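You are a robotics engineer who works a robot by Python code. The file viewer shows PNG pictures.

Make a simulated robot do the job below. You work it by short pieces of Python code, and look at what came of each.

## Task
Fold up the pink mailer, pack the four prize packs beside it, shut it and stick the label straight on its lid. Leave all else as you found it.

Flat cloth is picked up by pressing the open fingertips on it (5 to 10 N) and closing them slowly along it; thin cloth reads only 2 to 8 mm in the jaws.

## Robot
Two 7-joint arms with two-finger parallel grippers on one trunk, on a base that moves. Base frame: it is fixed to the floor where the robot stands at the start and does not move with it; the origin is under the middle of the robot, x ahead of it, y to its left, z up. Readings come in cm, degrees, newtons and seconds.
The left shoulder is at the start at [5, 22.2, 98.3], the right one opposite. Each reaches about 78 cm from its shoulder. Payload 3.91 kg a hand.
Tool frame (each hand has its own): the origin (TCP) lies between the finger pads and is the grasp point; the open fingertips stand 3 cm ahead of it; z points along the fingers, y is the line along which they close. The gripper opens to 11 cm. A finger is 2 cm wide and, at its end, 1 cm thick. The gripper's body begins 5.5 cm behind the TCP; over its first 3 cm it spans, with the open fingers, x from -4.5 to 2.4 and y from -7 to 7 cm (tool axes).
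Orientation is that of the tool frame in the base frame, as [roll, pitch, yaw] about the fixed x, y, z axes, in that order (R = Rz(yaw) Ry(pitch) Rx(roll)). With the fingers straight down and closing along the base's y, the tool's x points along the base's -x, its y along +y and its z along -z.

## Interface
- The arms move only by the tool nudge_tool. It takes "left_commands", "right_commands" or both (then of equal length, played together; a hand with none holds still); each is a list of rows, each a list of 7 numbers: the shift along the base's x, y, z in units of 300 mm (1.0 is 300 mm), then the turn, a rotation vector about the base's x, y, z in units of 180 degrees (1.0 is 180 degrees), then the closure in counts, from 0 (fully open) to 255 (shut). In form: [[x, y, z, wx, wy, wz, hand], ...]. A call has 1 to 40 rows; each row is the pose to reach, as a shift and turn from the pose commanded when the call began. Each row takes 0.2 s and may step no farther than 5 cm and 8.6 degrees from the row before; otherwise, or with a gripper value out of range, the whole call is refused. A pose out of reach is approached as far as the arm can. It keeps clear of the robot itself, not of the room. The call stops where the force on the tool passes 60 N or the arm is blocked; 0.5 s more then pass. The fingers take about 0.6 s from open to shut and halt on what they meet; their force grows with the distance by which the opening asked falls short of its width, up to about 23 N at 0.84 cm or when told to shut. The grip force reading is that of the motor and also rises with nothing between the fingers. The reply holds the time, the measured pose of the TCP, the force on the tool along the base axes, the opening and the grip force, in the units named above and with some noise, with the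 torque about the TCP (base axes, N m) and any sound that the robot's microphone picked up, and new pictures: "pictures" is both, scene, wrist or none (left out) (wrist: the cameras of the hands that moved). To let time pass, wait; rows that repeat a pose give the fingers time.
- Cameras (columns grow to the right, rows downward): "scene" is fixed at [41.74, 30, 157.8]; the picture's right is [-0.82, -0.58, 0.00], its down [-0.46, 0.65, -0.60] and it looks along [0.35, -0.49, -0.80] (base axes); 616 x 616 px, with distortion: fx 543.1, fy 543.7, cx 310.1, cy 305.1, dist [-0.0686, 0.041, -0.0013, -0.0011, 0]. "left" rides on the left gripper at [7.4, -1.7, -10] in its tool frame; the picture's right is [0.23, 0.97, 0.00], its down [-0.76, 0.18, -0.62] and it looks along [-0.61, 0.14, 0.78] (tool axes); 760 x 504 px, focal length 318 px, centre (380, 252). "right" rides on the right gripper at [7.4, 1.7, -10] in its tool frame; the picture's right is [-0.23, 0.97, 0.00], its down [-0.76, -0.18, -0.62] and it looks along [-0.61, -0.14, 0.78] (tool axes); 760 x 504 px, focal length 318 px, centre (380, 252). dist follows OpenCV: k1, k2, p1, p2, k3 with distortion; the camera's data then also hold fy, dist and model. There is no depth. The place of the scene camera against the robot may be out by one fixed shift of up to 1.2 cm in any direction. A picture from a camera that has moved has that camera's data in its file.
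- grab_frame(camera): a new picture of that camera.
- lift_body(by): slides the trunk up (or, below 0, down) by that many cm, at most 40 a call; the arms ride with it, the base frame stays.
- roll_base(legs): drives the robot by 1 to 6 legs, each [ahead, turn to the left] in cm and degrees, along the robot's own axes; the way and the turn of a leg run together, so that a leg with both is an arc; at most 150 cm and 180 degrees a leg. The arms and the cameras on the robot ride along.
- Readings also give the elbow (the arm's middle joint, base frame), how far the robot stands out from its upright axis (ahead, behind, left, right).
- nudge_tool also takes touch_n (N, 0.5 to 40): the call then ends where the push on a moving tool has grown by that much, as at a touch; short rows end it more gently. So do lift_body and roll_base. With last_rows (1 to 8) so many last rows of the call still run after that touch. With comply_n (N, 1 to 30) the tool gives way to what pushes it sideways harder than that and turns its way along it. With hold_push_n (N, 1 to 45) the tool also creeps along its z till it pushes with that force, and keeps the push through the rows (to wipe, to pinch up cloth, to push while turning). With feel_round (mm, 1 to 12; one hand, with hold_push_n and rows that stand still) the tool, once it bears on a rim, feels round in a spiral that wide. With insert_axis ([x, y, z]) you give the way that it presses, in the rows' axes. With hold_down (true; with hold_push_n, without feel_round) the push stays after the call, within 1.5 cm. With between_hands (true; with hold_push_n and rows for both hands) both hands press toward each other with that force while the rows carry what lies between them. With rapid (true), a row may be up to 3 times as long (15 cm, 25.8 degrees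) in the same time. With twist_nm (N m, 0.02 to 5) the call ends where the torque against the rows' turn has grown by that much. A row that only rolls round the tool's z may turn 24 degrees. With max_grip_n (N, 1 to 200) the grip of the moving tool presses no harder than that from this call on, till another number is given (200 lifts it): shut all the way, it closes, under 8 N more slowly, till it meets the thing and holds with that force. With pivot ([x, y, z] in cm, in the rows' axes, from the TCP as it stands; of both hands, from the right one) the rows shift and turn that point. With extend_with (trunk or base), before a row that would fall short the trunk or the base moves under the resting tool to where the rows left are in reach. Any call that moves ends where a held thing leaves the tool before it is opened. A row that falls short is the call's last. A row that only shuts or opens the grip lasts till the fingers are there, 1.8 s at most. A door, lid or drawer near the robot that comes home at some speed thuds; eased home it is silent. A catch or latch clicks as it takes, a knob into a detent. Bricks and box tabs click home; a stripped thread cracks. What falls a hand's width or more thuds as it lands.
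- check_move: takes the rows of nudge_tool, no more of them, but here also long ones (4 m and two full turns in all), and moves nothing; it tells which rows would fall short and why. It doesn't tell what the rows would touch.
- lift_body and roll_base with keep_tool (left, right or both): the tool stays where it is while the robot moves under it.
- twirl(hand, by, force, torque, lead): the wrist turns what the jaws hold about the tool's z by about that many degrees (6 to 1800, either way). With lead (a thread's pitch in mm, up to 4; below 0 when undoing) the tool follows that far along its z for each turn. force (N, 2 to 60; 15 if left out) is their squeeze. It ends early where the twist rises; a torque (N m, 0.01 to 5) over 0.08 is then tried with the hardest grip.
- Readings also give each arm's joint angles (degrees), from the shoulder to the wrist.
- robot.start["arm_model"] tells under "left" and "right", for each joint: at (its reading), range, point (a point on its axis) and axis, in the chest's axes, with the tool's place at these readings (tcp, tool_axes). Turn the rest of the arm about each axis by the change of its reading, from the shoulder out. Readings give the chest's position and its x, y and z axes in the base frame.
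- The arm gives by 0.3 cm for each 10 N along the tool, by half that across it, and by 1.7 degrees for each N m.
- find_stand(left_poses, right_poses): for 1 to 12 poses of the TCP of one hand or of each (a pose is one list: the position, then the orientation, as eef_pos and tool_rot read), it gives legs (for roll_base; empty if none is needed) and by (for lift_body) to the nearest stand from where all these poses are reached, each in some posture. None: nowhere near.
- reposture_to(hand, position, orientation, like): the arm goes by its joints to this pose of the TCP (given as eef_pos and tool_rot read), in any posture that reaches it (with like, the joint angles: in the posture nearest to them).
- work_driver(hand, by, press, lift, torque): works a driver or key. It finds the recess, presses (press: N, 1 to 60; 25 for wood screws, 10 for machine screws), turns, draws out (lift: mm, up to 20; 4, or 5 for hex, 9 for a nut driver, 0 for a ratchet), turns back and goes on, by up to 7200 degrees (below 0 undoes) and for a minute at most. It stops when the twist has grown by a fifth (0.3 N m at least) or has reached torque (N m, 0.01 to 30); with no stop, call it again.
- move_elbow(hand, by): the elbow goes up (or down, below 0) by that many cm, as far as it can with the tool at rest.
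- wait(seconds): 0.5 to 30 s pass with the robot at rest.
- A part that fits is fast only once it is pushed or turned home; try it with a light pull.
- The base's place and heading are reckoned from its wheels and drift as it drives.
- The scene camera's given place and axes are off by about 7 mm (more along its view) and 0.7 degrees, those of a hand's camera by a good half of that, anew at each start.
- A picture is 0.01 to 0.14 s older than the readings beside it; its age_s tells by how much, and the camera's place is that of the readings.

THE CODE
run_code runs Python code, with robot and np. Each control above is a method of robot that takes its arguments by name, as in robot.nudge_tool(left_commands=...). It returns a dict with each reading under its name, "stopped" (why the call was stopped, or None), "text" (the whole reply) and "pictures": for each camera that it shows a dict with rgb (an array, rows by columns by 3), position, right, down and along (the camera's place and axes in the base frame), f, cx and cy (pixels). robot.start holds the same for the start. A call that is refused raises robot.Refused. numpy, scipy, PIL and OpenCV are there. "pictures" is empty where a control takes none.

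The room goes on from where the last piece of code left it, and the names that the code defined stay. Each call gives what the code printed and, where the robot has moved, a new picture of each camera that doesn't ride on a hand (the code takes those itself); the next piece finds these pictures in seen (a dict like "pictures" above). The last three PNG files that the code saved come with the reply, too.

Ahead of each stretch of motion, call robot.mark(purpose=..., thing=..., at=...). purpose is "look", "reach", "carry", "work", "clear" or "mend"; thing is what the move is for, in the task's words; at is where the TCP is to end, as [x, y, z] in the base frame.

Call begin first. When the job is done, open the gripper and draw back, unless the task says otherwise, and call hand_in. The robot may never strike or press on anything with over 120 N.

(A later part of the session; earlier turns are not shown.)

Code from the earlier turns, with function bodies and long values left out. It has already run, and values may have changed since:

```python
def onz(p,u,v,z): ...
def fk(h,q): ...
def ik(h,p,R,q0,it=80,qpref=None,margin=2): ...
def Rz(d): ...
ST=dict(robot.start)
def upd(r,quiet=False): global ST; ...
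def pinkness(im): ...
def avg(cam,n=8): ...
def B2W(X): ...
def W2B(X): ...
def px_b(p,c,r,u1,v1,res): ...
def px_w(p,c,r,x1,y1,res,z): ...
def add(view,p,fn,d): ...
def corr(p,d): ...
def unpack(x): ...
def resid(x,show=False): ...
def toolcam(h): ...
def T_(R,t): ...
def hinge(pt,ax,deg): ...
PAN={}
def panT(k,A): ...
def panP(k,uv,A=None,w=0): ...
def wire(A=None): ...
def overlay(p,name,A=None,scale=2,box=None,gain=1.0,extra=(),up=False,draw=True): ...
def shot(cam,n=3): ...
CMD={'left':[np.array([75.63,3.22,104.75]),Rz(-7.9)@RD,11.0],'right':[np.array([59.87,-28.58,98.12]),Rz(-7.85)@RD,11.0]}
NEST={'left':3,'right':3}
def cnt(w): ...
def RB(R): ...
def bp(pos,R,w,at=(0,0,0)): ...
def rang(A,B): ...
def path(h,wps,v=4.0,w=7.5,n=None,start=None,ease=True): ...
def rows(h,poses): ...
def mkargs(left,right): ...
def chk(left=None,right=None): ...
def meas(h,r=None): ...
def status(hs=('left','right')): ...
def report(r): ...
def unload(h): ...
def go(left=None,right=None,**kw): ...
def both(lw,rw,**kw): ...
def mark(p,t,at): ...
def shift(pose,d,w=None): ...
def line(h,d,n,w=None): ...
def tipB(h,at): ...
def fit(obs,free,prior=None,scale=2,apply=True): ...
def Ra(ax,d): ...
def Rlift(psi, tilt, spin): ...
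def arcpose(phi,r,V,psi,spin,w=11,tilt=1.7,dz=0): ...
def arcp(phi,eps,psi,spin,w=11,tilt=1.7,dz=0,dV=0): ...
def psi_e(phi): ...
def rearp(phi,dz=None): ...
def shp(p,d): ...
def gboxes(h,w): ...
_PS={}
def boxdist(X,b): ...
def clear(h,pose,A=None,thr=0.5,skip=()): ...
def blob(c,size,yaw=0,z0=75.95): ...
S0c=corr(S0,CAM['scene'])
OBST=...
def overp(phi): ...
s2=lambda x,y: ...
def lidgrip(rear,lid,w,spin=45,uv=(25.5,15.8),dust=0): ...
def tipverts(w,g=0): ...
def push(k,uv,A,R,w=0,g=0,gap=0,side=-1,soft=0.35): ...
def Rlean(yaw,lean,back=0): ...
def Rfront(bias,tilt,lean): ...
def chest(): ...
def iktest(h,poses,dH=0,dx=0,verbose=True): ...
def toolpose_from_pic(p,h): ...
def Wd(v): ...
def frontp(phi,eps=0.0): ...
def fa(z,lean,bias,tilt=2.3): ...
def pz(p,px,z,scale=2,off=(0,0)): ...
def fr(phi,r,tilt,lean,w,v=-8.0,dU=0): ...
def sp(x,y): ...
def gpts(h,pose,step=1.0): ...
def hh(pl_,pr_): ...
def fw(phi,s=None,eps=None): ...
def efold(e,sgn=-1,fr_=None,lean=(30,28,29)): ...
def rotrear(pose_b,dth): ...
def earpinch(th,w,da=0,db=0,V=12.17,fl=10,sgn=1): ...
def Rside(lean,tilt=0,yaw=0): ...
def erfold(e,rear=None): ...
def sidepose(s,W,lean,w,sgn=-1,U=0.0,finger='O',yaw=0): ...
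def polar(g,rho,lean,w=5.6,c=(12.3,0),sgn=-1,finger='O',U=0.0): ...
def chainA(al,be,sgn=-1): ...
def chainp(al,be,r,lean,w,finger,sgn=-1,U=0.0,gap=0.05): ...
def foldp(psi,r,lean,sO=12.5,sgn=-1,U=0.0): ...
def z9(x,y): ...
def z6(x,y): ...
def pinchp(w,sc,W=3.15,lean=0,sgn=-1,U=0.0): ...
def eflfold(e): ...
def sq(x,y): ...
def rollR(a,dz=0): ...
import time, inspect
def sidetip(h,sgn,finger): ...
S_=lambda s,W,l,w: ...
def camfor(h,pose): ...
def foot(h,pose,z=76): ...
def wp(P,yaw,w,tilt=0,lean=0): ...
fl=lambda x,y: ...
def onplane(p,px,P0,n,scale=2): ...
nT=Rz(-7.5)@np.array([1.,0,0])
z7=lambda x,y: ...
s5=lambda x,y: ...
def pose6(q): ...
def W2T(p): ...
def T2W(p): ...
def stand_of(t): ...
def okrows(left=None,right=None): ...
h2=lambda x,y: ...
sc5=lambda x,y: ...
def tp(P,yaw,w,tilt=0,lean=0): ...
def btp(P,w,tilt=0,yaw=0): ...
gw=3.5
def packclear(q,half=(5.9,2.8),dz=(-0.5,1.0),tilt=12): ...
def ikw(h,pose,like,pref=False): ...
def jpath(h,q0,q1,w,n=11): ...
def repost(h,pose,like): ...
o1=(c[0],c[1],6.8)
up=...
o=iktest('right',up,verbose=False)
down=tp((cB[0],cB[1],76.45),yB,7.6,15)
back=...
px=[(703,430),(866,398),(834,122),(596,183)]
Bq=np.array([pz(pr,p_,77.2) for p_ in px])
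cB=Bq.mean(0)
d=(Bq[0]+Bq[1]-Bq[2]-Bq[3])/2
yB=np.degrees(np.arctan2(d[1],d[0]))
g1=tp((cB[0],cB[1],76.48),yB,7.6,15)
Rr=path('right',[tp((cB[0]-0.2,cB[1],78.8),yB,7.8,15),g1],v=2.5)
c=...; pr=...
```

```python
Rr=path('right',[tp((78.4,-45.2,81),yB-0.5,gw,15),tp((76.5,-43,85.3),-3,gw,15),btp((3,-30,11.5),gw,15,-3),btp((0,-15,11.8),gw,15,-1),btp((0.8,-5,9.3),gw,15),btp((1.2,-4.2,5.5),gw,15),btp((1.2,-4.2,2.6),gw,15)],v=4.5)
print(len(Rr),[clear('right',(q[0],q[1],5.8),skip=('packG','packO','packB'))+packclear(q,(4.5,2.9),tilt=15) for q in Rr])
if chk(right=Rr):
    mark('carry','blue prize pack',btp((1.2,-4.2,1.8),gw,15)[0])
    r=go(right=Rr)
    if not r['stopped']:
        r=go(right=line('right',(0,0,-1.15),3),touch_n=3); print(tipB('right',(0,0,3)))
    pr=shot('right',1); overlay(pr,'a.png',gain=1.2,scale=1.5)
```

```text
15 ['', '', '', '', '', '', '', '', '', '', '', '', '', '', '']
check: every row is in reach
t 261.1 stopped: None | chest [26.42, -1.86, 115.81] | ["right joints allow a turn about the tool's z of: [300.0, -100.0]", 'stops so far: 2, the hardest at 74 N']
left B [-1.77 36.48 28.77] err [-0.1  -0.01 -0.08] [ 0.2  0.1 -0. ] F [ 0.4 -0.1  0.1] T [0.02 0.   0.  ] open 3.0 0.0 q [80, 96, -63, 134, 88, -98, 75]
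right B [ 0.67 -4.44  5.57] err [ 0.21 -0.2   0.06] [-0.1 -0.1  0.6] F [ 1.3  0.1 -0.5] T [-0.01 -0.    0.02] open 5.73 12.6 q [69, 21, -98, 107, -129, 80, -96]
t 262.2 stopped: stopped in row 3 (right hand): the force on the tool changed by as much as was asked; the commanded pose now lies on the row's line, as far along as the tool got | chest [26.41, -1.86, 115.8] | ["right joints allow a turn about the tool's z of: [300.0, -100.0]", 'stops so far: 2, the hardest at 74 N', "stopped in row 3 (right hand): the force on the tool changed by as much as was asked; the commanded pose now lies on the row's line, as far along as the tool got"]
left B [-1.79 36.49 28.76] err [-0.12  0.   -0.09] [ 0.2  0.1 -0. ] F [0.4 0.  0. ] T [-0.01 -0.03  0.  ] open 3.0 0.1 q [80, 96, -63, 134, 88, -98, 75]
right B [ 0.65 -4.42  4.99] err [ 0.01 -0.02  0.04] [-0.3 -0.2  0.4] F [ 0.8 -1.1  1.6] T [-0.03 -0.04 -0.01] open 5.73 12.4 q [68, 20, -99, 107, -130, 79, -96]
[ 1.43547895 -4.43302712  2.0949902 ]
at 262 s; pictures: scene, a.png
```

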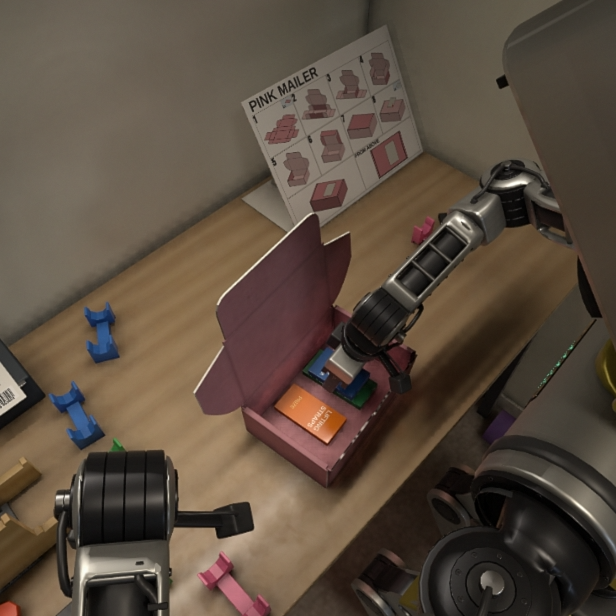

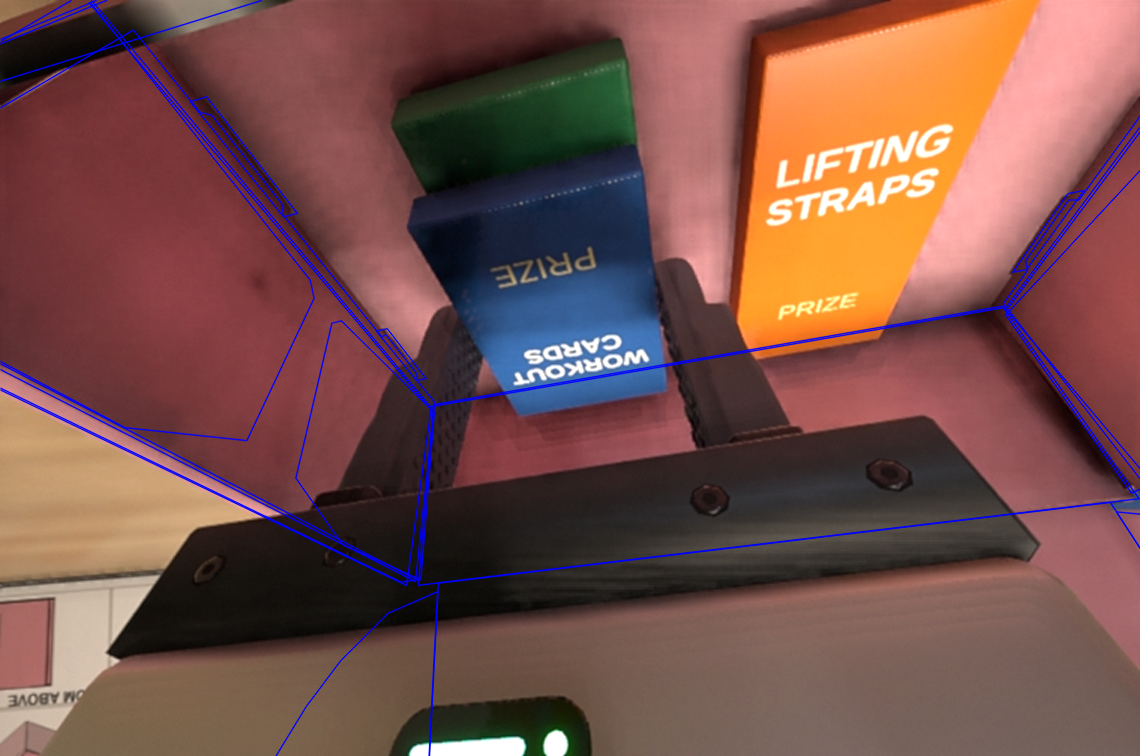

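```python
def Tbox(d,e,h,st=0.7):
    g=[np.linspace(a,b,max(2,int((b-a)/st)+1)) for a,b in (d,e,h)]
    X=np.array(np.meshgrid(*g,indexing='ij')).reshape(3,-1).T
    m=np.zeros(len(X),bool)
    for i,(a,b) in enumerate((d,e,h)): m|=np.isclose(X[:,i],a)|np.isclose(X[:,i],b)
    return T2W(X[m])+[0,0,76]
def panel(d0,e0):
    return np.vstack([Tbox((d0,d0+1.3),(e0+6.5*i,e0+52-6.5*i),(0 if i==0 else 6+8*(i-1),6+8*i),1.0) for i in range(4)])
OBST.pop('wood1',None)
for k in ('packG','packO','packB'): OBST.pop(k,None)
OBST['woodN']=panel(31.0,104.7); OBST['woodF']=panel(41.65,106.7)
OBST['disp']=Tbox((54,65.3),(99,110.7),(0,6.75)); OBST['wall']=Tbox((67.5,67.6),(60,150),(0,45),1.5)
def segd(X,a,b):
    t=np.clip((X-a)@(b-a)/((b-a)@(b-a)),0,1); return np.linalg.norm(X-a-t[:,None]*(b-a),axis=1).min()
def armclear(pts,A=None,thr=3.0,skip=()):
    X={k:B2W(panP(k,_PS[k],A,w=-0.075)) for k in PAN if k not in skip}; X.update({k:v for k,v in OBST.items() if k not in skip}); out=[]
    for k,v in X.items():
        for n,a,b,rad in (('upper',pts[1],pts[3],5.5),('elbow',pts[3],pts[3]+1e-3,7),('fore',pts[3],pts[5],4.5),('wr',pts[5],pts[5]+1e-3,6.5)):
            d=segd(v,a,b)-rad
            if d<thr: out.append(f'{n}/{k}:{d:.1f}')
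    return ' '.join(out)
def vchest(d,e,hd,z): return T2W([d,e,z]),Rz(hd-8)
def simarm(h,poses,ch,q0,every=2,thr=2.0,A=None,skip=(),verbose=True):
    cp,cR=ch; q=np.array(q0,float)
    for i,(p,R,w) in enumerate(poses):
        q,ep,er,pts=ik(h,cR.T@(p-cp),cR.T@R,q,margin=3); pts=np.array(pts)@cR.T+cp
        if verbose and (i%every==0 or i==len(poses)-1):
            print(i,'tip',(W2T(p+3*R[:,2])-[0,0,76]).round(1),q.round().astype(int).tolist(),round(ep,1),'elb',(W2T(pts[3])-[0,0,76]).round(),'D',round(np.linalg.norm(pts[5]-pts[1]),1),armclear(pts,A,thr+1,skip),'|',clear(h,(p,R,w),A,thr,skip))
    return q
def Tp(P,yaw,w,tilt=0,lean=0): return tp(T2W(np.array(P,float)+[0,0,76]),yaw-8,w,tilt,lean)
def ride(pose,ch0,ch1): return (ch1[1]@ch0[1].T@(pose[0]-ch0[0])+ch1[0],ch1[1]@ch0[1].T@pose[1],pose[2])
ch0=chest(); qL=np.array(ST['left_joint angles'])
trav=Tp((18,92,36),55,6,22)
q1=simarm('left',path('left',[trav]),ch0,qL,every=9)
for e0,hd,dz,tilt in [(83,-40,-10,25),(83,-50,-10,22),(80,-55,-10,25)]:
    print('---',e0,hd,dz,tilt)
    ch1=vchest(-19.7,e0,hd,115.8); st=ride(trav,ch0,ch1)
    hov=Tp((56,116.5,0.5-dz+6),37,7.5,tilt)
    P=path('left',[Tp((46,105,24),30,7,tilt),hov],start=st)
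    q2=simarm('left',P,ch1,q1,every=4)
    ch2=vchest(-19.7,e0,hd,115.8+dz)
    P=path('left',[Tp((58.3,118.7,0.5),37,7.5,tilt)],start=ride(hov,ch1,ch2))
    simarm('left',P,ch2,q2,every=9)
for dd,z in [(48,125),(50,120)]:
    t=robot.find_stand(left_poses=[pose6(wp(T2W([dd,100,z]),0,9,0))]); print(stand_of(t) if t.get('legs') is not None else None)
```

```text
0 tip [ 12.2 100.8  27. ] [81, 92, -61, 134, 89, -102, 80] 0.0 elb [-14. 115.  41.] D 26.7  | 
5 tip [18. 92. 36.] [125, 59, -95, 121, 98, -112, 113] 0.0 elb [ -1. 110.  49.] D 32.5  | 
--- 83 -40 -10 25
0 tip [28.9 82.5 35.4] [124, 62, -95, 121, 96, -112, 111] 0.0 elb [ 25. 108.  48.] D 32.2  | 
4 tip [37.2 93.9 30. ] [121, 85, -101, 119, 78, -108, 91] 0.0 elb [ 21. 117.  42.] D 33.0  | 
8 tip [ 46.1 105.2  23.9] [116, 95, -107, 102, 65, -93, 74] 0.0 elb [ 17. 120.  39.] D 40.1  | 
12 tip [ 55.  115.3  17.3] [109, 88, -115, 68, 71, -71, 61] 0.0 elb [ 20. 118.  40.] D 50.8  | 
13 tip [ 56.  116.5  16.5] [107, 86, -117, 62, 74, -68, 58] 0.0 elb [ 21. 117.  40.] D 52.2  | 
0 tip [ 56.4 116.9   5.5] [106, 84, -118, 60, 76, -65, 58] 0.0 elb [ 21. 116.  30.] D 52.8 fore/woodN:2.6 | f-/disp:1.4 f-b/disp:1.1
3 tip [ 58.3 118.7   0.5] [93, 77, -122, 44, 92, -53, 51] 0.0 elb [ 23. 113.  29.] D 55.7 fore/woodN:1.7 fore/woodF:2.1 | f-b/disp:1.3 body/disp:0.5 f+/table:0.1 f-/table:0.1
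--- 83 -50 -10 22
0 tip [27.6 74.5 35.6] [126, 63, -96, 122, 97, -112, 112] 0.0 elb [ 28. 100.  49.] D 31.8  | 
4 tip [34.4 87.4 31.7] [167, 86, -143, 125, 85, -112, 97] 1.7 elb [ 25. 111.  43.] D 30.7  | 
8 tip [42.2 99.6 26.6] [120, 109, -97, 115, 67, -108, 73] 0.0 elb [ 18. 117.  36.] D 35.0  | 
12 tip [ 50.6 110.7  20.6] [117, 110, -104, 87, 61, -91, 59] 0.0 elb [ 18. 117.  35.] D 45.1  | 
15 tip [ 56.  116.5  16.5] [118, 102, -114, 62, 67, -76, 50] 0.0 elb [ 21. 115.  37.] D 52.2  | 
0 tip [ 56.4 116.9   5.5] [117, 101, -117, 60, 69, -73, 50] 0.0 elb [ 21. 115.  27.] D 52.8 fore/woodN:1.6 | f-/disp:1.5 f-b/disp:1.2
3 tip [ 58.3 118.7   0.5] [114, 92, -137, 44, 91, -56, 44] 0.0 elb [ 24. 112.  29.] D 55.8 fore/woodN:2.1 fore/woodF:2.1 | f-b/disp:1.6 body/disp:0.8 f+/table:0.2 f-/table:0.2
--- 80 -55 -10 25
0 tip [26.4 67.5 35.8] [127, 62, -97, 123, 98, -112, 112] 0.0 elb [29. 93. 49.] D 31.6  | 
4 tip [32.  81.1 32.9] [167, 82, -142, 129, 90, -112, 103] 3.7 elb [ 27. 103.  45.] D 29.0  | 
8 tip [38.9 94.  28.7] [109, 117, -82, 125, 72, -111, 75] 0.0 elb [ 18. 113.  36.] D 30.5  | 
12 tip [ 46.5 105.6  23.7] [107, 123, -89, 104, 62, -95, 61] 0.0 elb [ 15. 115.  36.] D 39.2  | 
16 tip [ 54.9 115.4  17.3] [109, 114, -101, 68, 62, -76, 47] 0.0 elb [ 19. 113.  36.] D 50.8  | 
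17 tip [ 56.  116.5  16.5] [110, 112, -104, 62, 64, -73, 45] 0.0 elb [ 20. 112.  36.] D 52.3  | 
0 tip [ 56.4 116.9   5.5] [111, 111, -106, 59, 65, -71, 45] 0.0 elb [ 20. 112.  26.] D 52.9 fore/woodN:2.8 | f-/disp:1.4 f-b/disp:1.1
3 tip [ 58.3 118.7   0.5] [118, 104, -127, 43, 77, -58, 39] 0.0 elb [ 23. 109.  26.] D 56.0 fore/woodN:3.0 | f-b/disp:1.3 body/disp:0.5 f+/table:0.1 f-/table:0.1
None
None
at 262 s; pictures: scene
```

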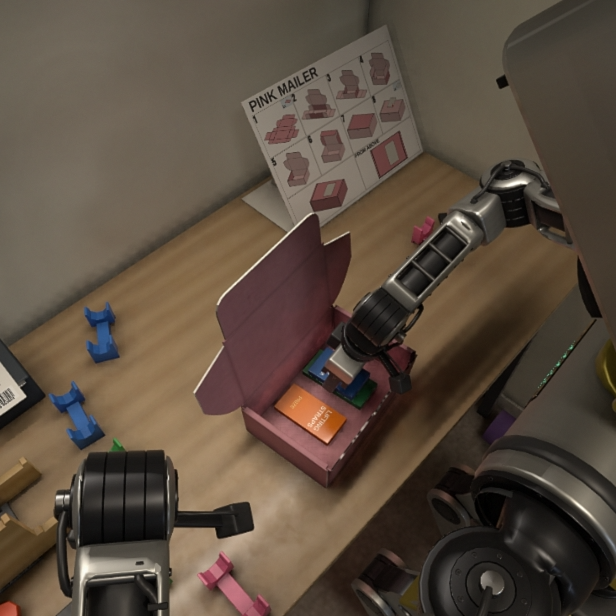

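```python
qR=np.array(ST['right_joint angles'])
travR=Tp((15,58,27),-5,7,18)
q1=simarm('right',path('right',[btp((0,-4.4,11),7,15),travR]),ch0,qR,every=3)
for e0,hd,dz,tilt,yaw in [(83,90,-10,27,37),(88,90,-10,22,37),(86,80,-10,25,37),(90,90,-10,18,37-180)]:
    print('---',e0,hd,dz,tilt,yaw)
    ch1=vchest(-19.7,e0,hd,115.8); st=ride(travR,ch0,ch1)
    tl=tilt if yaw>0 else -tilt
    hov=Tp((56,116.5,0.5-dz+6),yaw-4,7.5,tl)
    mids=[Tp((15,114,28),50,7,tilt),Tp((40,108,24),30,7,tilt)] if yaw>0 else [Tp((10,116,28),10,7,8),Tp((30,106,26),-70,7,0),Tp((46,107,22),-125,7,tl*0.7)]
    P=path('right',mids+[hov],start=st); print(len(P))
    q2=simarm('right',P,ch1,q1,every=4)
    ch2=vchest(-19.7,e0,hd,115.8+dz)
    P=path('right',[Tp((58.3,118.7,0.6),yaw,7.5,tl)],start=ride(hov,ch1,ch2))
    simarm('right',P,ch2,q2,every=9)
```

```text
0 tip [19.3 61.1  3.9] [69, 21, -97, 108, -128, 81, -95] 0.0 elb [12. 32. 30.] D 37.5  | 
3 tip [17.5 60.7 14.7] [79, 22, -88, 120, -115, 94, -88] 0.0 elb [13. 31. 35.] D 32.9  | 
6 tip [15.4 58.5 25.3] [89, 22, -75, 126, -99, 107, -76] 0.0 elb [14. 31. 40.] D 30.4  | 
7 tip [15. 58. 27.] [91, 22, -73, 126, -97, 109, -75] 0.0 elb [14. 31. 41.] D 30.2  | 
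--- 83 90 -10 27 37
21
0 tip [-13.1 117.5  27.1] [91, 25, -73, 128, -96, 110, -73] 0.0 elb [ 13. 116.  41.] D 29.2  | 
4 tip [  1.9 116.   27.8] [92, 55, -69, 141, -92, 112, -73] 0.5 elb [ 26. 107.  41.] D 23.3  | 
8 tip [ 17.2 113.5  28. ] [79, 91, -56, 141, -96, 106, -92] 1.1 elb [32. 89. 41.] D 23.3  | 
12 tip [ 32.4 108.7  25.8] [76, 122, -69, 133, -103, 82, -112] 0.0 elb [29. 74. 44.] D 26.9  | 
16 tip [ 46.1 109.7  21.9] [75, 117, -79, 105, -105, 69, -128] 0.0 elb [30. 77. 43.] D 38.7  | 
20 tip [ 56.  116.5  16.5] [74, 96, -84, 68, -99, 58, -146] 0.0 elb [32. 87. 40.] D 50.8  | 
0 tip [ 56.4 116.9   5.5] [73, 95, -86, 66, -98, 56, -148] 0.0 elb [32. 88. 30.] D 51.4  | cam/woodF:0.5 f-/disp:1.3 f-b/disp:0.9
3 tip [ 58.3 118.7   0.6] [69, 86, -91, 51, -87, 47, -159] 0.0 elb [32. 92. 28.] D 54.6  | cam/woodF:0.9 f-b/disp:1.2 body/disp:0.3 f+/table:0.2 f-/table:0.2
--- 88 90 -10 22 37
21
0 tip [-13.2 122.1  27.2] [91, 25, -72, 129, -95, 110, -73] 0.0 elb [ 13. 121.  41.] D 28.9  | 
4 tip [  1.4 117.7  27.9] [95, 54, -69, 141, -83, 112, -70] 1.6 elb [ 25. 112.  42.] D 23.3  | 
8 tip [ 16.6 113.6  28. ] [83, 97, -55, 141, -83, 106, -96] 2.4 elb [32. 91. 41.] D 23.3  | 
12 tip [ 31.9 108.7  25.9] [82, 131, -71, 135, -96, 85, -121] 0.0 elb [26. 75. 43.] D 26.0  | 
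16 tip [ 45.9 109.6  22. ] [82, 123, -82, 106, -100, 74, -136] 0.0 elb [28. 78. 42.] D 38.4  | 
20 tip [ 56.  116.5  16.5] [82, 102, -90, 70, -96, 63, -152] 0.0 elb [32. 89. 40.] D 50.4  | 
0 tip [ 56.4 116.9   5.5] [82, 100, -92, 67, -94, 61, -154] 0.0 elb [32. 90. 30.] D 51.0  | cam/woodF:0.5 f-/disp:1.4 f-b/disp:1.1
3 tip [ 58.3 118.7   0.6] [79, 92, -101, 53, -82, 51, -165] 0.0 elb [32. 94. 29.] D 54.1  | cam/woodF:1.0 f-b/disp:1.6 body/disp:0.9 f+/table:0.3 f-/table:0.3
--- 86 80 -10 25 37
19
0 tip [ -7.2 118.9  27.2] [91, 25, -73, 128, -96, 109, -74] 0.0 elb [ 19. 112.  41.] D 29.2  | 
4 tip [  8.  115.6  27.9] [89, 57, -65, 141, -94, 112, -78] 0.2 elb [ 30. 100.  40.] D 23.3  | 
8 tip [ 23.6 111.3  27.4] [77, 95, -58, 140, -99, 98, -100] 0.0 elb [32. 81. 41.] D 23.8  | 
12 tip [ 38.9 107.9  24.3] [73, 110, -68, 121, -104, 80, -118] 0.0 elb [30. 74. 43.] D 32.4  | 
16 tip [ 52.1 113.2  18.9] [70, 94, -74, 84, -105, 67, -139] 0.0 elb [32. 82. 40.] D 46.3  | 
18 tip [ 56.  116.5  16.5] [70, 83, -74, 66, -104, 64, -148] 0.0 elb [33. 87. 39.] D 51.4  | 
0 tip [ 56.4 116.9   5.5] [69, 82, -74, 63, -103, 63, -150] 0.0 elb [33. 88. 28.] D 52.0  | cam/woodF:0.5 f-/disp:1.3 f-b/disp:1.0
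3 tip [ 58.3 118.7   0.6] [66, 73, -75, 47, -97, 55, -161] 0.0 elb [32. 92. 26.] D 55.2  | cam/woodF:0.9 f-b/disp:1.4 body/disp:0.6 f+/table:0.2 f-/table:0.2
--- 90 90 -10 18 -143
34
0 tip [-13.7 124.3  27.1] [91, 24, -73, 127, -95, 110, -72] 0.0 elb [ 13. 123.  41.] D 29.5  | 
4 tip [ -3.6 121.2  27.7] [92, 43, -69, 137, -84, 112, -51] 0.0 elb [ 22. 118.  41.] D 25.1  | 
8 tip [  5.8 117.8  28. ] [94, 67, -68, 141, -75, 112, -39] 0.1 elb [ 29. 108.  42.] D 23.3  | 
12 tip [ 14.  113.9  27.9] [88, 91, -60, 141, -72, 112, -33] 0.1 elb [32. 96. 41.] D 23.3  | 
16 tip [ 21.3 109.3  27.3] [87, 116, -64, 138, -74, 107, -31] 0.0 elb [30. 84. 41.] D 24.5  | 
20 tip [ 28.3 106.2  26.2] [87, 128, -70, 128, -78, 103, -25] 0.0 elb [27. 78. 41.] D 29.2  | 
24 tip [ 36.  106.1  24.9] [87, 130, -75, 115, -83, 96, -12] 0.0 elb [26. 77. 41.] D 34.8  | 
28 tip [ 44.6 106.8  22.4] [89, 127, -82, 100, -89, 85, 4] 0.0 elb [27. 79. 40.] D 40.7  | 
32 tip [ 54.7 115.   17.3] [89, 107, -93, 73, -95, 71, 22] 0.0 elb [32. 88. 40.] D 49.6  | 
33 tip [ 56.  116.5  16.5] [89, 102, -94, 67, -95, 69, 23] 0.0 elb [32. 91. 40.] D 51.0  | 
0 tip [ 56.4 116.9   5.5] [89, 101, -96, 65, -93, 66, 22] 0.0 elb [32. 91. 30.] D 51.6  | f+/disp:1.5 f+b/disp:1.3
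3 tip [ 58.3 118.7   0.6] [86, 92, -107, 51, -79, 56, 11] 0.0 elb [32. 96. 29.] D 54.7  | f+b/disp:1.9 body/disp:0.6 f+/table:0.4 f-/table:0.4
at 262 s; pictures: none, as the robot has not moved
```

```python
c=tuple(CMD['right']); o1=(c[0],c[1],7.2)
travR=Tp((15,58.5,29),-5,7.2,20)
up=path('right',[btp((0.6,-4.4,10),7.2,15),travR],start=o1,v=4.6)
print([clear('right',q) for q in up])
if chk(right=[o1]+up):
    mark('clear','blue prize pack',travR[0])
    r=go(right=[o1]+up); print(ST['right_elbow'],ST['left_elbow'],ST['stands out'])
    def armpts(h):
        cp,cR=chest(); return np.array(fk(h,np.array(ST[h+'_joint angles']))[2])@cR.T+cp
    c0=np.array([*ST['robot x, y, heading'][:2],0])
    for h in ('right','left'):
        P0=armpts(h); m=meas(h)
        for a,fw in [(x,0) for x in range(0,91,10)]+[(90,x) for x in (6,12,18,23)]:
            Rr_=Rz(a); t_=Rz(82.2)@np.array([fw,0,0])
            s=armclear((P0-c0)@Rr_.T+c0+t_,thr=5)+'|'+clear(h,(Rr_@(m[0]-c0)+c0+t_,Rr_@m[1],7),thr=4)
            if len(s)>1: print(h,a,fw,s)
    ps_=shot('scene'); overlay(ps_,'b.png',scale=3,box=(150,190,450,500))
```

```text
['', '', '', '', '', '', '', '']
check: every row is in reach
t 264.7 stopped: None | chest [26.49, -1.93, 115.99] | ["right joints allow a turn about the tool's z of: [240.0, -100.0]", 'stops so far: 2, the hardest at 74 N']
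left B [-1.74 36.47 28.82] err [-0.07 -0.02 -0.03] [ 0.1  0.  -0.1] F [0.4 0.1 0.5] T [-0.02  0.04 -0.01] open 3.0 0.0 q [80, 96, -63, 134, 88, -98, 75]
right B [-4.62 -5.98 31.86] err [-0.09  0.1   0.06] [-0.2 -0.3  0.2] F [ 0.1 -0.2 -0.7] T [-0.02 -0.    0.  ] open 7.23 0.1 q [106, 22, -82, 125, -89, 99, -73]
[54.11, -37.64, 124.06] [37.38, 49.16, 117.06] [38.6, 29.3, 58.4, 37.4]
at 265 s; pictures: scene, b.png
```

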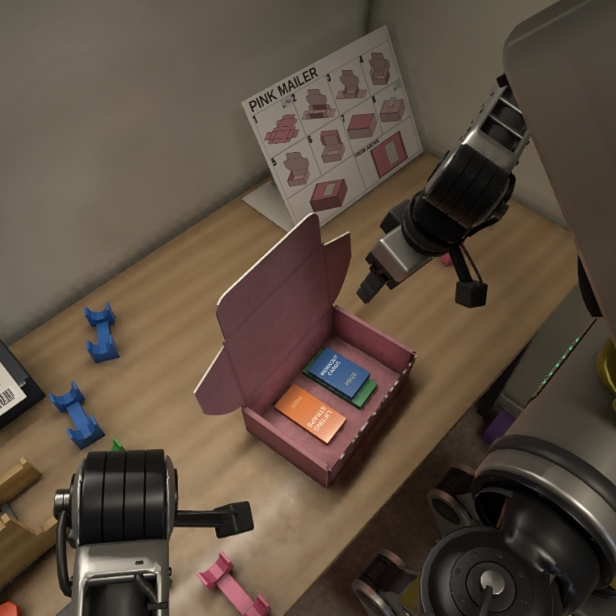

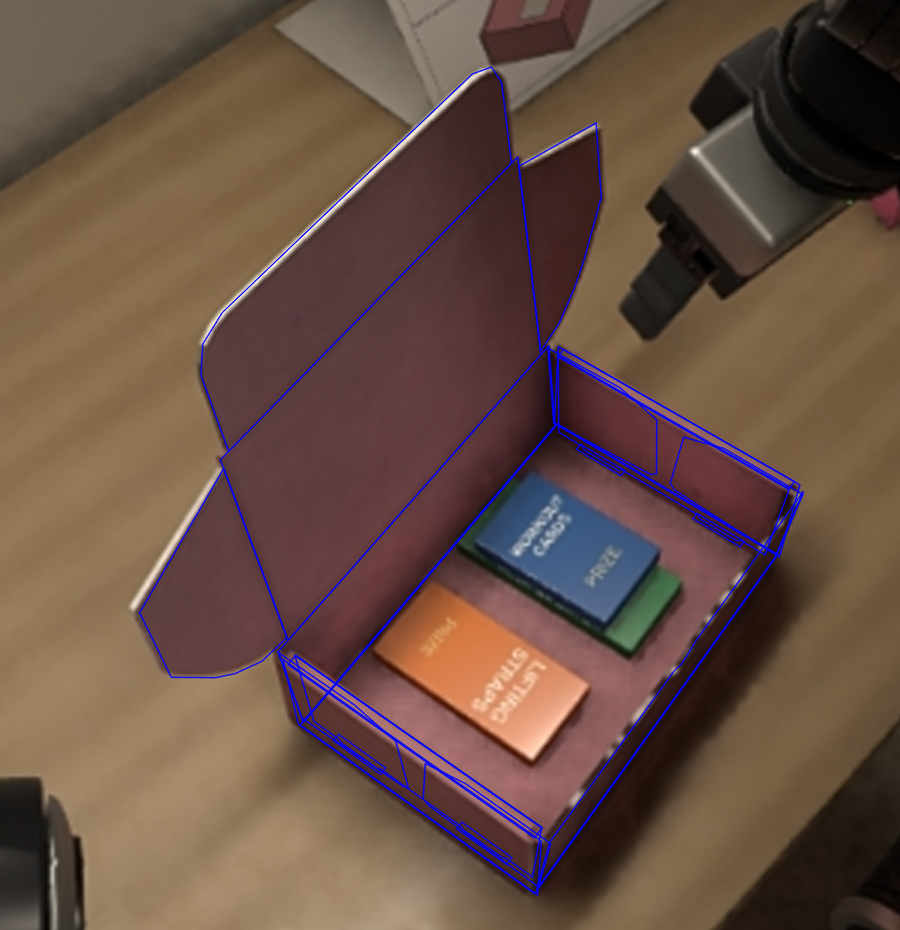

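```python
def rebase(r):
    upd(r,True)
    for h in ('left','right'): CMD[h][0]=unload(h); CMD[h][1]=meas(h)[1]; NEST[h]=1
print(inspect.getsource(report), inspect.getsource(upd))
STAND0=list(ST['robot x, y, heading'])
mark('reach','purple prize pack',(110,42,79.3))
r=robot.roll_base(legs=[[0,89.8],[24,0]]); report(r); rebase(r); status()
print(ST['robot x, y, heading'],W2T([*ST['robot x, y, heading'][:2],0]),ST['right_elbow'])
pr=shot('right'); overlay(pr,'a.png',draw=False,gain=1.2,up=True)
```

```text
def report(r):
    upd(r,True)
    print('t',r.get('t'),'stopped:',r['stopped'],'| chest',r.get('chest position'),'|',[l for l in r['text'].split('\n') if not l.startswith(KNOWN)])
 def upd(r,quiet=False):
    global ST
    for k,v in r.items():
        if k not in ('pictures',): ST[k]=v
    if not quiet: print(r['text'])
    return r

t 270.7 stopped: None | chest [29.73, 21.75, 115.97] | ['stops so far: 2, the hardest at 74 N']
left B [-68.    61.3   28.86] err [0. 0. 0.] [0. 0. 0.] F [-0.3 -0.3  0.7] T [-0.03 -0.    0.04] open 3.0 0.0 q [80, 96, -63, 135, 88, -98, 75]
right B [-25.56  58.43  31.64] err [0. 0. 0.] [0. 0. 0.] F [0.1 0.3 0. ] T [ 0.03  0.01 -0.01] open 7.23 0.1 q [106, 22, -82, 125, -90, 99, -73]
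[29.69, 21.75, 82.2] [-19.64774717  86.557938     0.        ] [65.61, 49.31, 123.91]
at 271 s; pictures: scene, a.png
```

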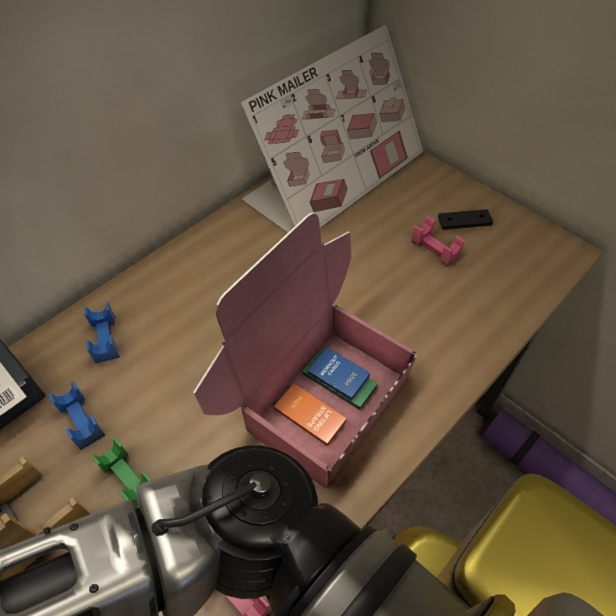

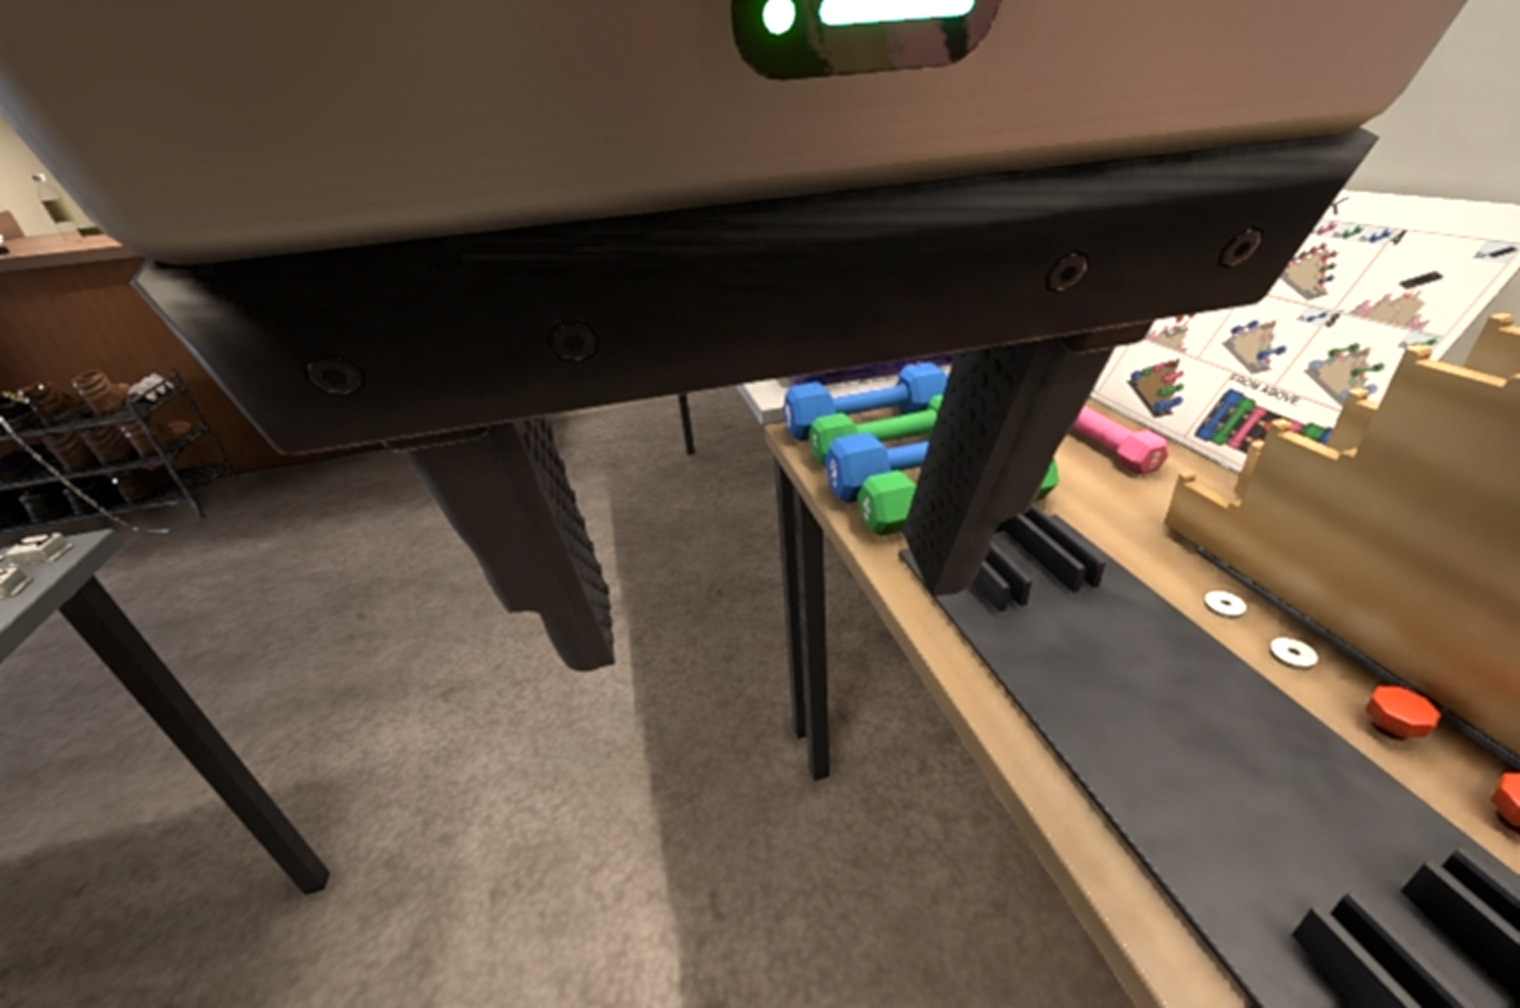

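```python
PRt=pr
print('grey leg',pz(pr,fl(315,888),0).round(),'corner',pz(pr,fl(122,532),75).round(),pz(pr,fl(0,640),75).round(),'left hand',meas('left')[0].round())
for px in [(1168,525),(1180,482),(1238,508),(1275,432),(1340,462),(1408,352),(1505,388),(1493,318)]:
    print(px,(W2T(onplane(pr,fl(*px),(82.4,32.7,76),nT))-[0,0,76]).round(1))
ch1=chest(); qR=np.array(ST['right_joint angles'])
tilt=21; dz=-9
hov=Tp((54,114,17),32,7.5,tilt)
mids=[Tp((3,122,30),62,7.2,20),Tp((20,119,30),45,7.2,21),Tp((36,110.5,27),33,7.3,22),Tp((46,109.5,22),30,7.5,22)]
P=path('right',mids+[hov],v=4.5); print(len(P))
q2=simarm('right',P,ch1,qR,every=2)
chk(right=P)
ch2=(ch1[0]+[0,0,dz],ch1[1])
P2=path('right',[Tp((58.3,118.7,5),36,7.5,tilt),Tp((58.3,118.7,0.6),37,7.5,tilt)],start=ride(hov,ch1,ch2))
simarm('right',P2,ch2,q2,every=1)
```

```text
grey leg [-22. 138.   0.] corner [-14. 140.  75.] [-18. 121.  75.] left hand [ -4.  57. 105.]
(1168, 525) [ 30.7 147.1   2.2]
(1180, 482) [ 30.7 147.3   6.9]
(1238, 508) [ 30.7 141.7   7.3]
(1275, 432) [ 30.7 141.1  14.6]
(1340, 462) [ 30.8 136.3  14.3]
(1408, 352) [ 30.8 135.4  22.6]
(1505, 388) [ 30.8 130.3  22. ]
(1493, 318) [ 30.8 132.4  25.5]
19
0 tip [-13.6 121.   29.1] [105, 26, -82, 127, -89, 100, -72] 0.0 elb [ 14. 118.  48.] D 29.6  | 
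2 tip [ -5.6 121.7  29.7] [106, 42, -81, 133, -87, 102, -73] 0.0 elb [ 21. 114.  47.] D 27.2  | 
4 tip [  3. 122.  30.] [106, 59, -81, 135, -88, 105, -77] 0.0 elb [ 27. 108.  45.] D 26.2  | 
6 tip [ 11.7 121.1  30. ] [106, 76, -81, 135, -90, 107, -86] 0.0 elb [ 31. 101.  43.] D 26.0  | 
8 tip [ 20.1 119.   30. ] [106, 91, -81, 133, -94, 108, -97] 0.0 elb [32. 93. 41.] D 27.0  | 
10 tip [ 27.8 114.8  29.1] [107, 107, -81, 131, -98, 106, -110] 0.0 elb [32. 85. 38.] D 27.9  | 
12 tip [ 35.2 110.7  27.2] [106, 119, -83, 125, -104, 101, -122] 0.0 elb [30. 79. 37.] D 30.5 upper/tuck:2.3 elbow/tuck:0.8 | 
14 tip [ 42.9 109.4  23.8] [105, 122, -89, 112, -109, 91, -133] 0.0 elb [29. 78. 36.] D 36.1 upper/tuck:1.4 elbow/tuck:-0.1 fore/tuck:2.4 | 
16 tip [ 49.9 110.9  19.7] [105, 116, -97, 93, -109, 80, -143] 0.0 elb [30. 81. 37.] D 43.1 elbow/tuck:1.8 | 
18 tip [ 54. 114.  17.] [106, 106, -104, 77, -105, 72, -149] 0.0 elb [32. 86. 38.] D 48.3  | 
check: every row is in reach
0 tip [ 55.4 115.5   7.8] [106, 102, -106, 70, -103, 70, -152] 0.0 elb [32. 88. 29.] D 50.2  | f-/disp:0.8
1 tip [ 57.4 117.7   6.7] [106, 95, -112, 59, -96, 64, -158] 0.0 elb [32. 91. 30.] D 53.0  | cam/woodF:1.0
2 tip [ 58.3 118.7   4.8] [103, 91, -117, 52, -88, 59, -163] 0.0 elb [32. 93. 30.] D 54.5  | cam/woodF:1.5
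3 tip [ 58.3 118.7   2.3] [99, 89, -121, 50, -81, 53, -165] 0.0 elb [32. 94. 30.] D 54.8  | cam/woodF:0.9
4 tip [ 58.3 118.7   0.6] [96, 87, -123, 48, -76, 50, -167] 0.0 elb [32. 95. 30.] D 55.1  | cam/woodF:1.0 f-b/disp:1.7 body/disp:1.0 f+/table:0.3 f-/table:0.3
at 271 s; pictures: scene
```

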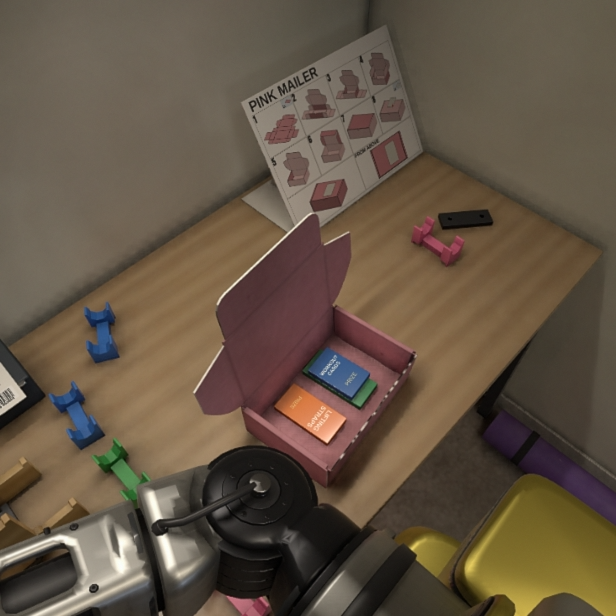

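```python
def panel(d0,e0,top=34):
    st=[(0,43,0,6.3),(6.0,37,6,14.6),(11.8,31,14,22.6),(17.5,25.5,22,top)]
    return np.vstack([Tbox((d0,d0+1.3),(e0+a,e0+b),(c,d),1.0) for a,b,c,d in st])
OBST['woodN']=panel(31.0,104.7); OBST['woodF']=panel(41.65,106.9)
def minclear(h,poses,ch,q0):
    cp,cR=ch; q=np.array(q0,float); best={}
    X={k:B2W(panP(k,_PS[k],None,w=-0.075)) for k in ('tuck','lid','dustL')}; X.update({k:OBST[k] for k in ('woodN','woodF','disp','wall')}); me=0
    for p,R,w in poses:
        q,ep,er,pts=ik(h,cR.T@(p-cp),cR.T@R,q,margin=3); pts=np.array(pts)@cR.T+cp; me=max(me,ep)
        for k,v in X.items():
            d=min(segd(v,a,b)-rad for a,b,rad in ((pts[1],pts[3],5.5),(pts[3],pts[3]+1e-3,7),(pts[3],pts[5],4.5),(pts[5],pts[5]+1e-3,6.5)))
            d2=min(boxdist((v-p)@R,b).min() for b in gboxes(h,w).values())
            best[k]=min(best.get(k,99),round(min(d,d2),1))
    return {k:float(v) for k,v in best.items()},round(me,1),q
for name,mids in dict(
  a=[Tp((3,123,32),62,7.2,20),Tp((20,120,34),45,7.2,20),Tp((36,114,33),33,7.3,18),Tp((47,113.5,28),30,7.5,18)],
  b=[Tp((3,124,33),62,7.2,20),Tp((20,124,37),50,7.2,18),Tp((37,121,38),40,7.3,15),Tp((50,118,33),32,7.5,15)],
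  c=[Tp((3,123,32),62,7.2,20),Tp((20,120,35),45,7.2,18),Tp((36,114,35),30,7.3,12),Tp((48,114,30),26,7.5,12)],
  d=[Tp((3,123,32),55,7.2,20),Tp((20,119,33),25,7.2,18),Tp((36,114,32),10,7.3,15),Tp((48,113,28),15,7.5,15)]).items():
    P=path('right',mids+[Tp((55,115.5,18),32,7.5,20)],v=4.5); b,me,q=minclear('right',P,ch1,qR); print(name,len(P),b,me,q.round(),okrows(right=P))
```

```text
a 19 {'tuck': 5.5, 'lid': 10.5, 'dustL': 11.1, 'woodN': 3.4, 'woodF': 4.7, 'disp': 10.9, 'wall': 8.4} 6.4 [ 102.  102. -101.   70. -102.   72. -151.] ok
b 21 {'tuck': 6.6, 'lid': 8.1, 'dustL': 6.3, 'woodN': 3.8, 'woodF': 2.5, 'disp': 10.9, 'wall': 8.4} 1.1 [ 164.  112. -133.   70. -128.   90. -160.] ok
c 20 {'tuck': 6.7, 'lid': 8.1, 'dustL': 6.2, 'woodN': 3.3, 'woodF': 5.5, 'disp': 10.9, 'wall': 8.4} 7.5 [ 164.  112. -133.   70. -129.   90. -160.] row 10, 11, 12, 13, 14, 15, 16, 17, 18, 19, 20 (row 10: joint 6 at its end (1 is at the shoulder); short by 0.7 cm and 
d 19 {'tuck': 7.0, 'lid': 11.7, 'dustL': 12.2, 'woodN': 2.8, 'woodF': 5.5, 'disp': 10.9, 'wall': 8.4} 7.0 [ 101.  102. -100.   70. -102.   72. -151.] row 10, 11, 12, 13, 14, 15, 16, 17, 18, 19 (row 10: joint 1, 6 at its end (1 is at the shoulder); short by 1.7 cm and
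at 271 s; pictures: scene
```

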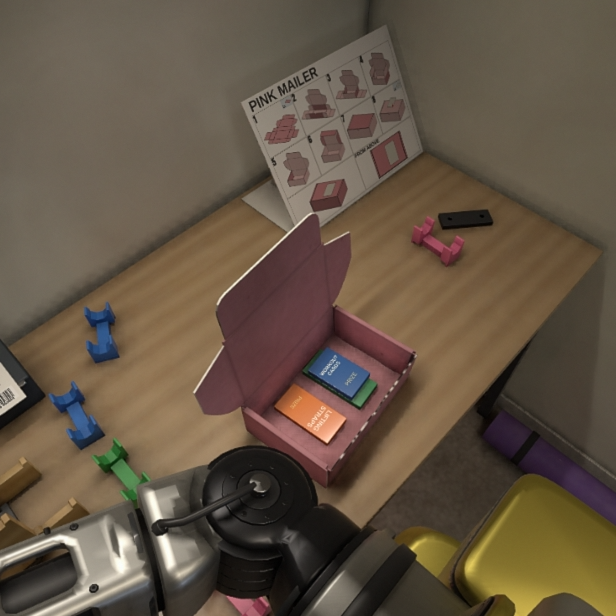

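```python
P=path('right',[Tp((1,122,30.5),62,7.2,22),Tp((14,121.5,32),46,7.2,25)],v=4.5)
print(minclear('right',P,ch1,qR))
if chk(right=P):
    r=go(right=P); print(W2T(ST['right_elbow']).round(1))
    pr=shot('right'); PRu=pr
    def edges(X): return X
    overlay(pr,'a.png',draw=False,gain=1.1,up=True)
```

```text
({'tuck': 19.2, 'lid': 22.1, 'dustL': 20.0, 'woodN': 10.8, 'woodF': 17.9, 'disp': 36.2, 'wall': 29.6}, np.float64(0.0), array([109.3286321 ,  75.87996671, -81.32080522, 134.05912228,
       -92.7008985 , 111.12701731, -82.32333997]))
check: every row is in reach
t 272.6 stopped: None | chest [29.81, 21.68, 116.19] | ["right joints allow a turn about the tool's z of: [250.0, -90.0]", 'stops so far: 2, the hardest at 74 N']
left B [-68.    61.33  28.87] err [-0.    0.03  0.01] [0. 0. 0.] F [-0.   0.3 -0.3] T [ 0.02 -0.01 -0.02] open 3.0 0.0 q [80, 96, -63, 135, 88, -98, 75]
right B [ 3.32 55.54 34.69] err [0.1  0.09 0.03] [0.2 0.3 0.3] F [ 0.5  0.6 -0.6] T [ 0.01 -0.03  0.01] open 7.23 0.0 q [112, 76, -84, 134, -93, 110, -83]
[ 31.2  99.9 119.8]
at 273 s; pictures: scene, a.png
```

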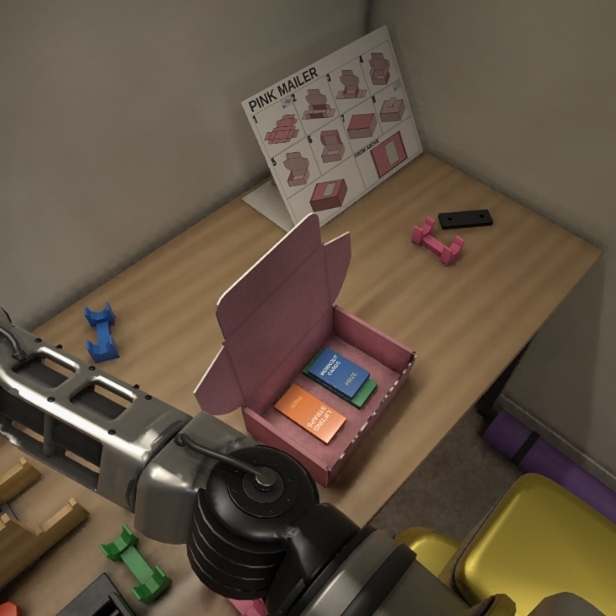

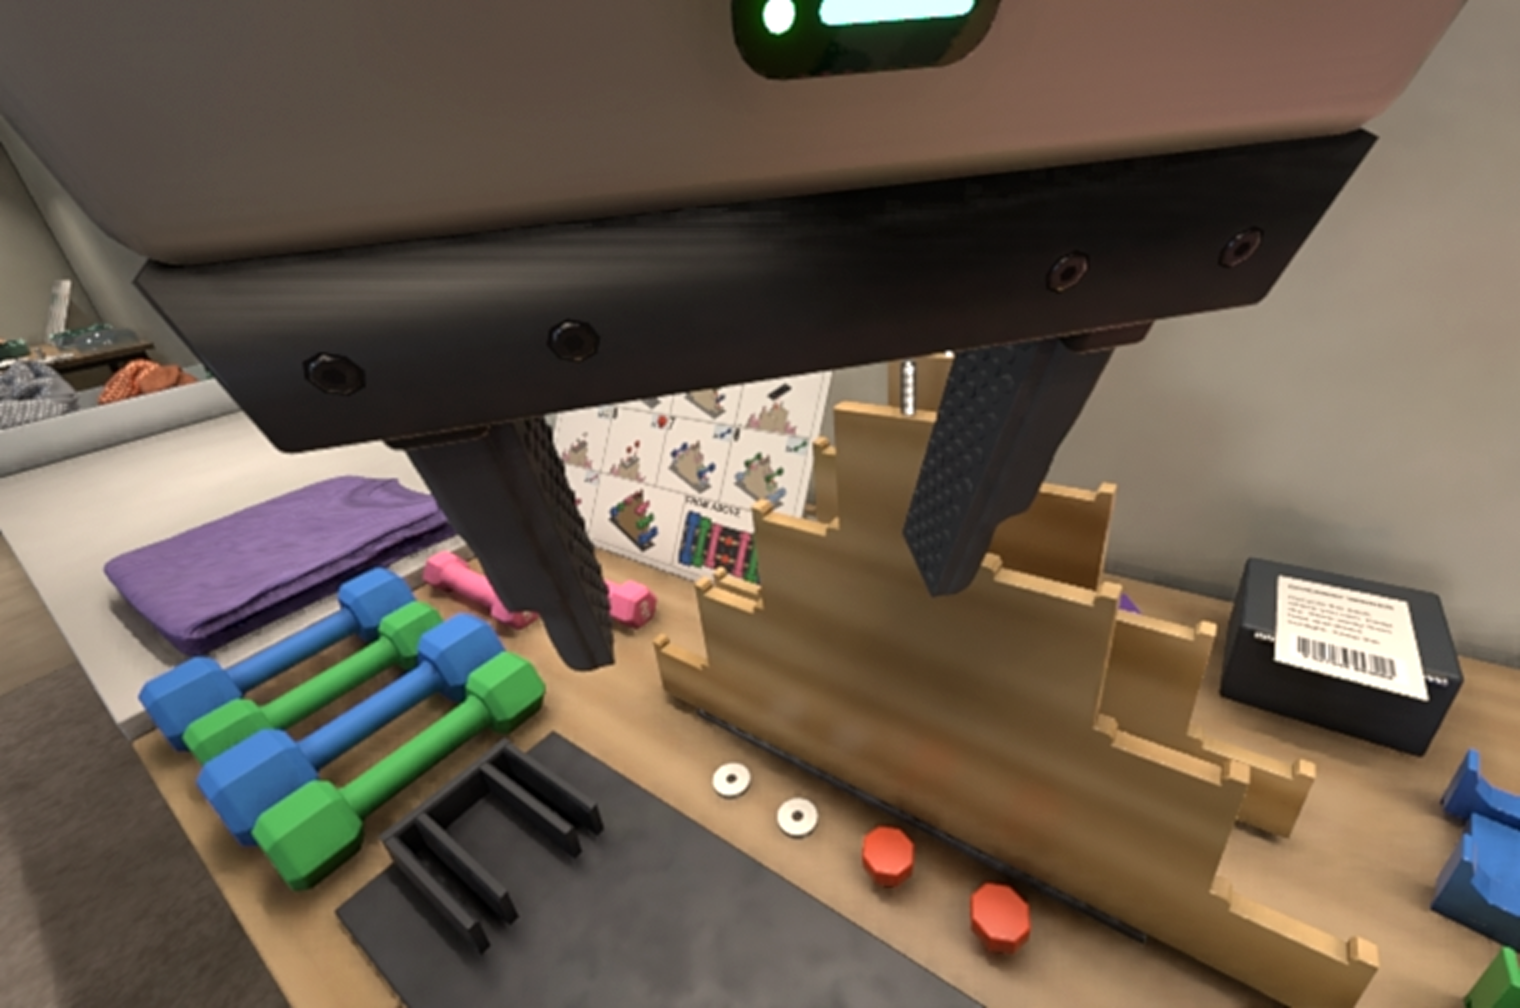

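```python
TW=lambda p:(W2T(p)-[0,0,76]).round(1)
for px in [(1372,968),(1238,778),(1105,598),(995,565),(836,408),(935,418),(908,412),(908,362),(760,510),(700,585),(657,643)]:
    print('near',px,TW(onplane(pr,fl(*px),(82.4,32.7,76),nT)))
for px in [(1290,836),(1310,772),(1212,630),(1112,490),(950,355),(816,442)]:
    print('far',px,TW(onplane(pr,fl(*px),(93.2,33.2,76),nT)))
print('far base corner',TW(pz(pr,fl(1290,836),76)),'disp',TW(pz(pr,fl(1424,749),76)),TW(pz(pr,fl(1222,697),76)))
print('label',[TW(pz(pr,fl(*p_),82.65)) for p_ in [(1427,698),(1275,660),(1278,577),(1403,592)]])
print('disp top',[TW(pz(pr,fl(*p_),82.7)) for p_ in [(1463,682),(1243,627),(1249,561),(1438,590)]])
```

```text
near (1372, 968) [ 31.  103.4   6.7]
near (1238, 778) [ 31.  109.9  15.1]
near (1105, 598) [ 30.9 116.1  22.8]
near (995, 565) [ 30.9 120.8  23.3]
near (836, 408) [ 30.8 129.   30.2]
near (935, 418) [ 30.9 124.   30.3]
near (908, 412) [ 30.8 125.2  30.4]
near (908, 362) [ 30.8 125.2  32.8]
near (760, 510) [ 30.8 134.3  23.4]
near (700, 585) [ 30.7 140.2  16.3]
near (657, 643) [ 30.7 145.9   9. ]
far (1290, 836) [ 41.7 104.9   1.6]
far (1310, 772) [ 41.7 105.2   7.1]
far (1212, 630) [ 41.6 111.3  15.2]
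far (1112, 490) [ 41.6 117.5  22.9]
far (950, 355) [ 41.5 127.   30.1]
far (816, 442) [ 41.4 136.7  23.2]
far base corner [ 43.2 104.5  -0. ] disp [55.4 96.7 -0. ] [ 54.8 108.5  -0. ]
label [array([52.2, 98.8,  6.6]), array([ 52.2, 106.6,   6.6]), array([ 63.9, 106.3,   6.6]), array([65.3, 98.5,  6.6])]
disp top [array([54.9, 96.8,  6.7]), array([ 55.3, 108.5,   6.7]), array([ 65.5, 108.3,   6.7]), array([66.6, 96.3,  6.7])]
at 273 s; pictures: none, as the robot has not moved
```

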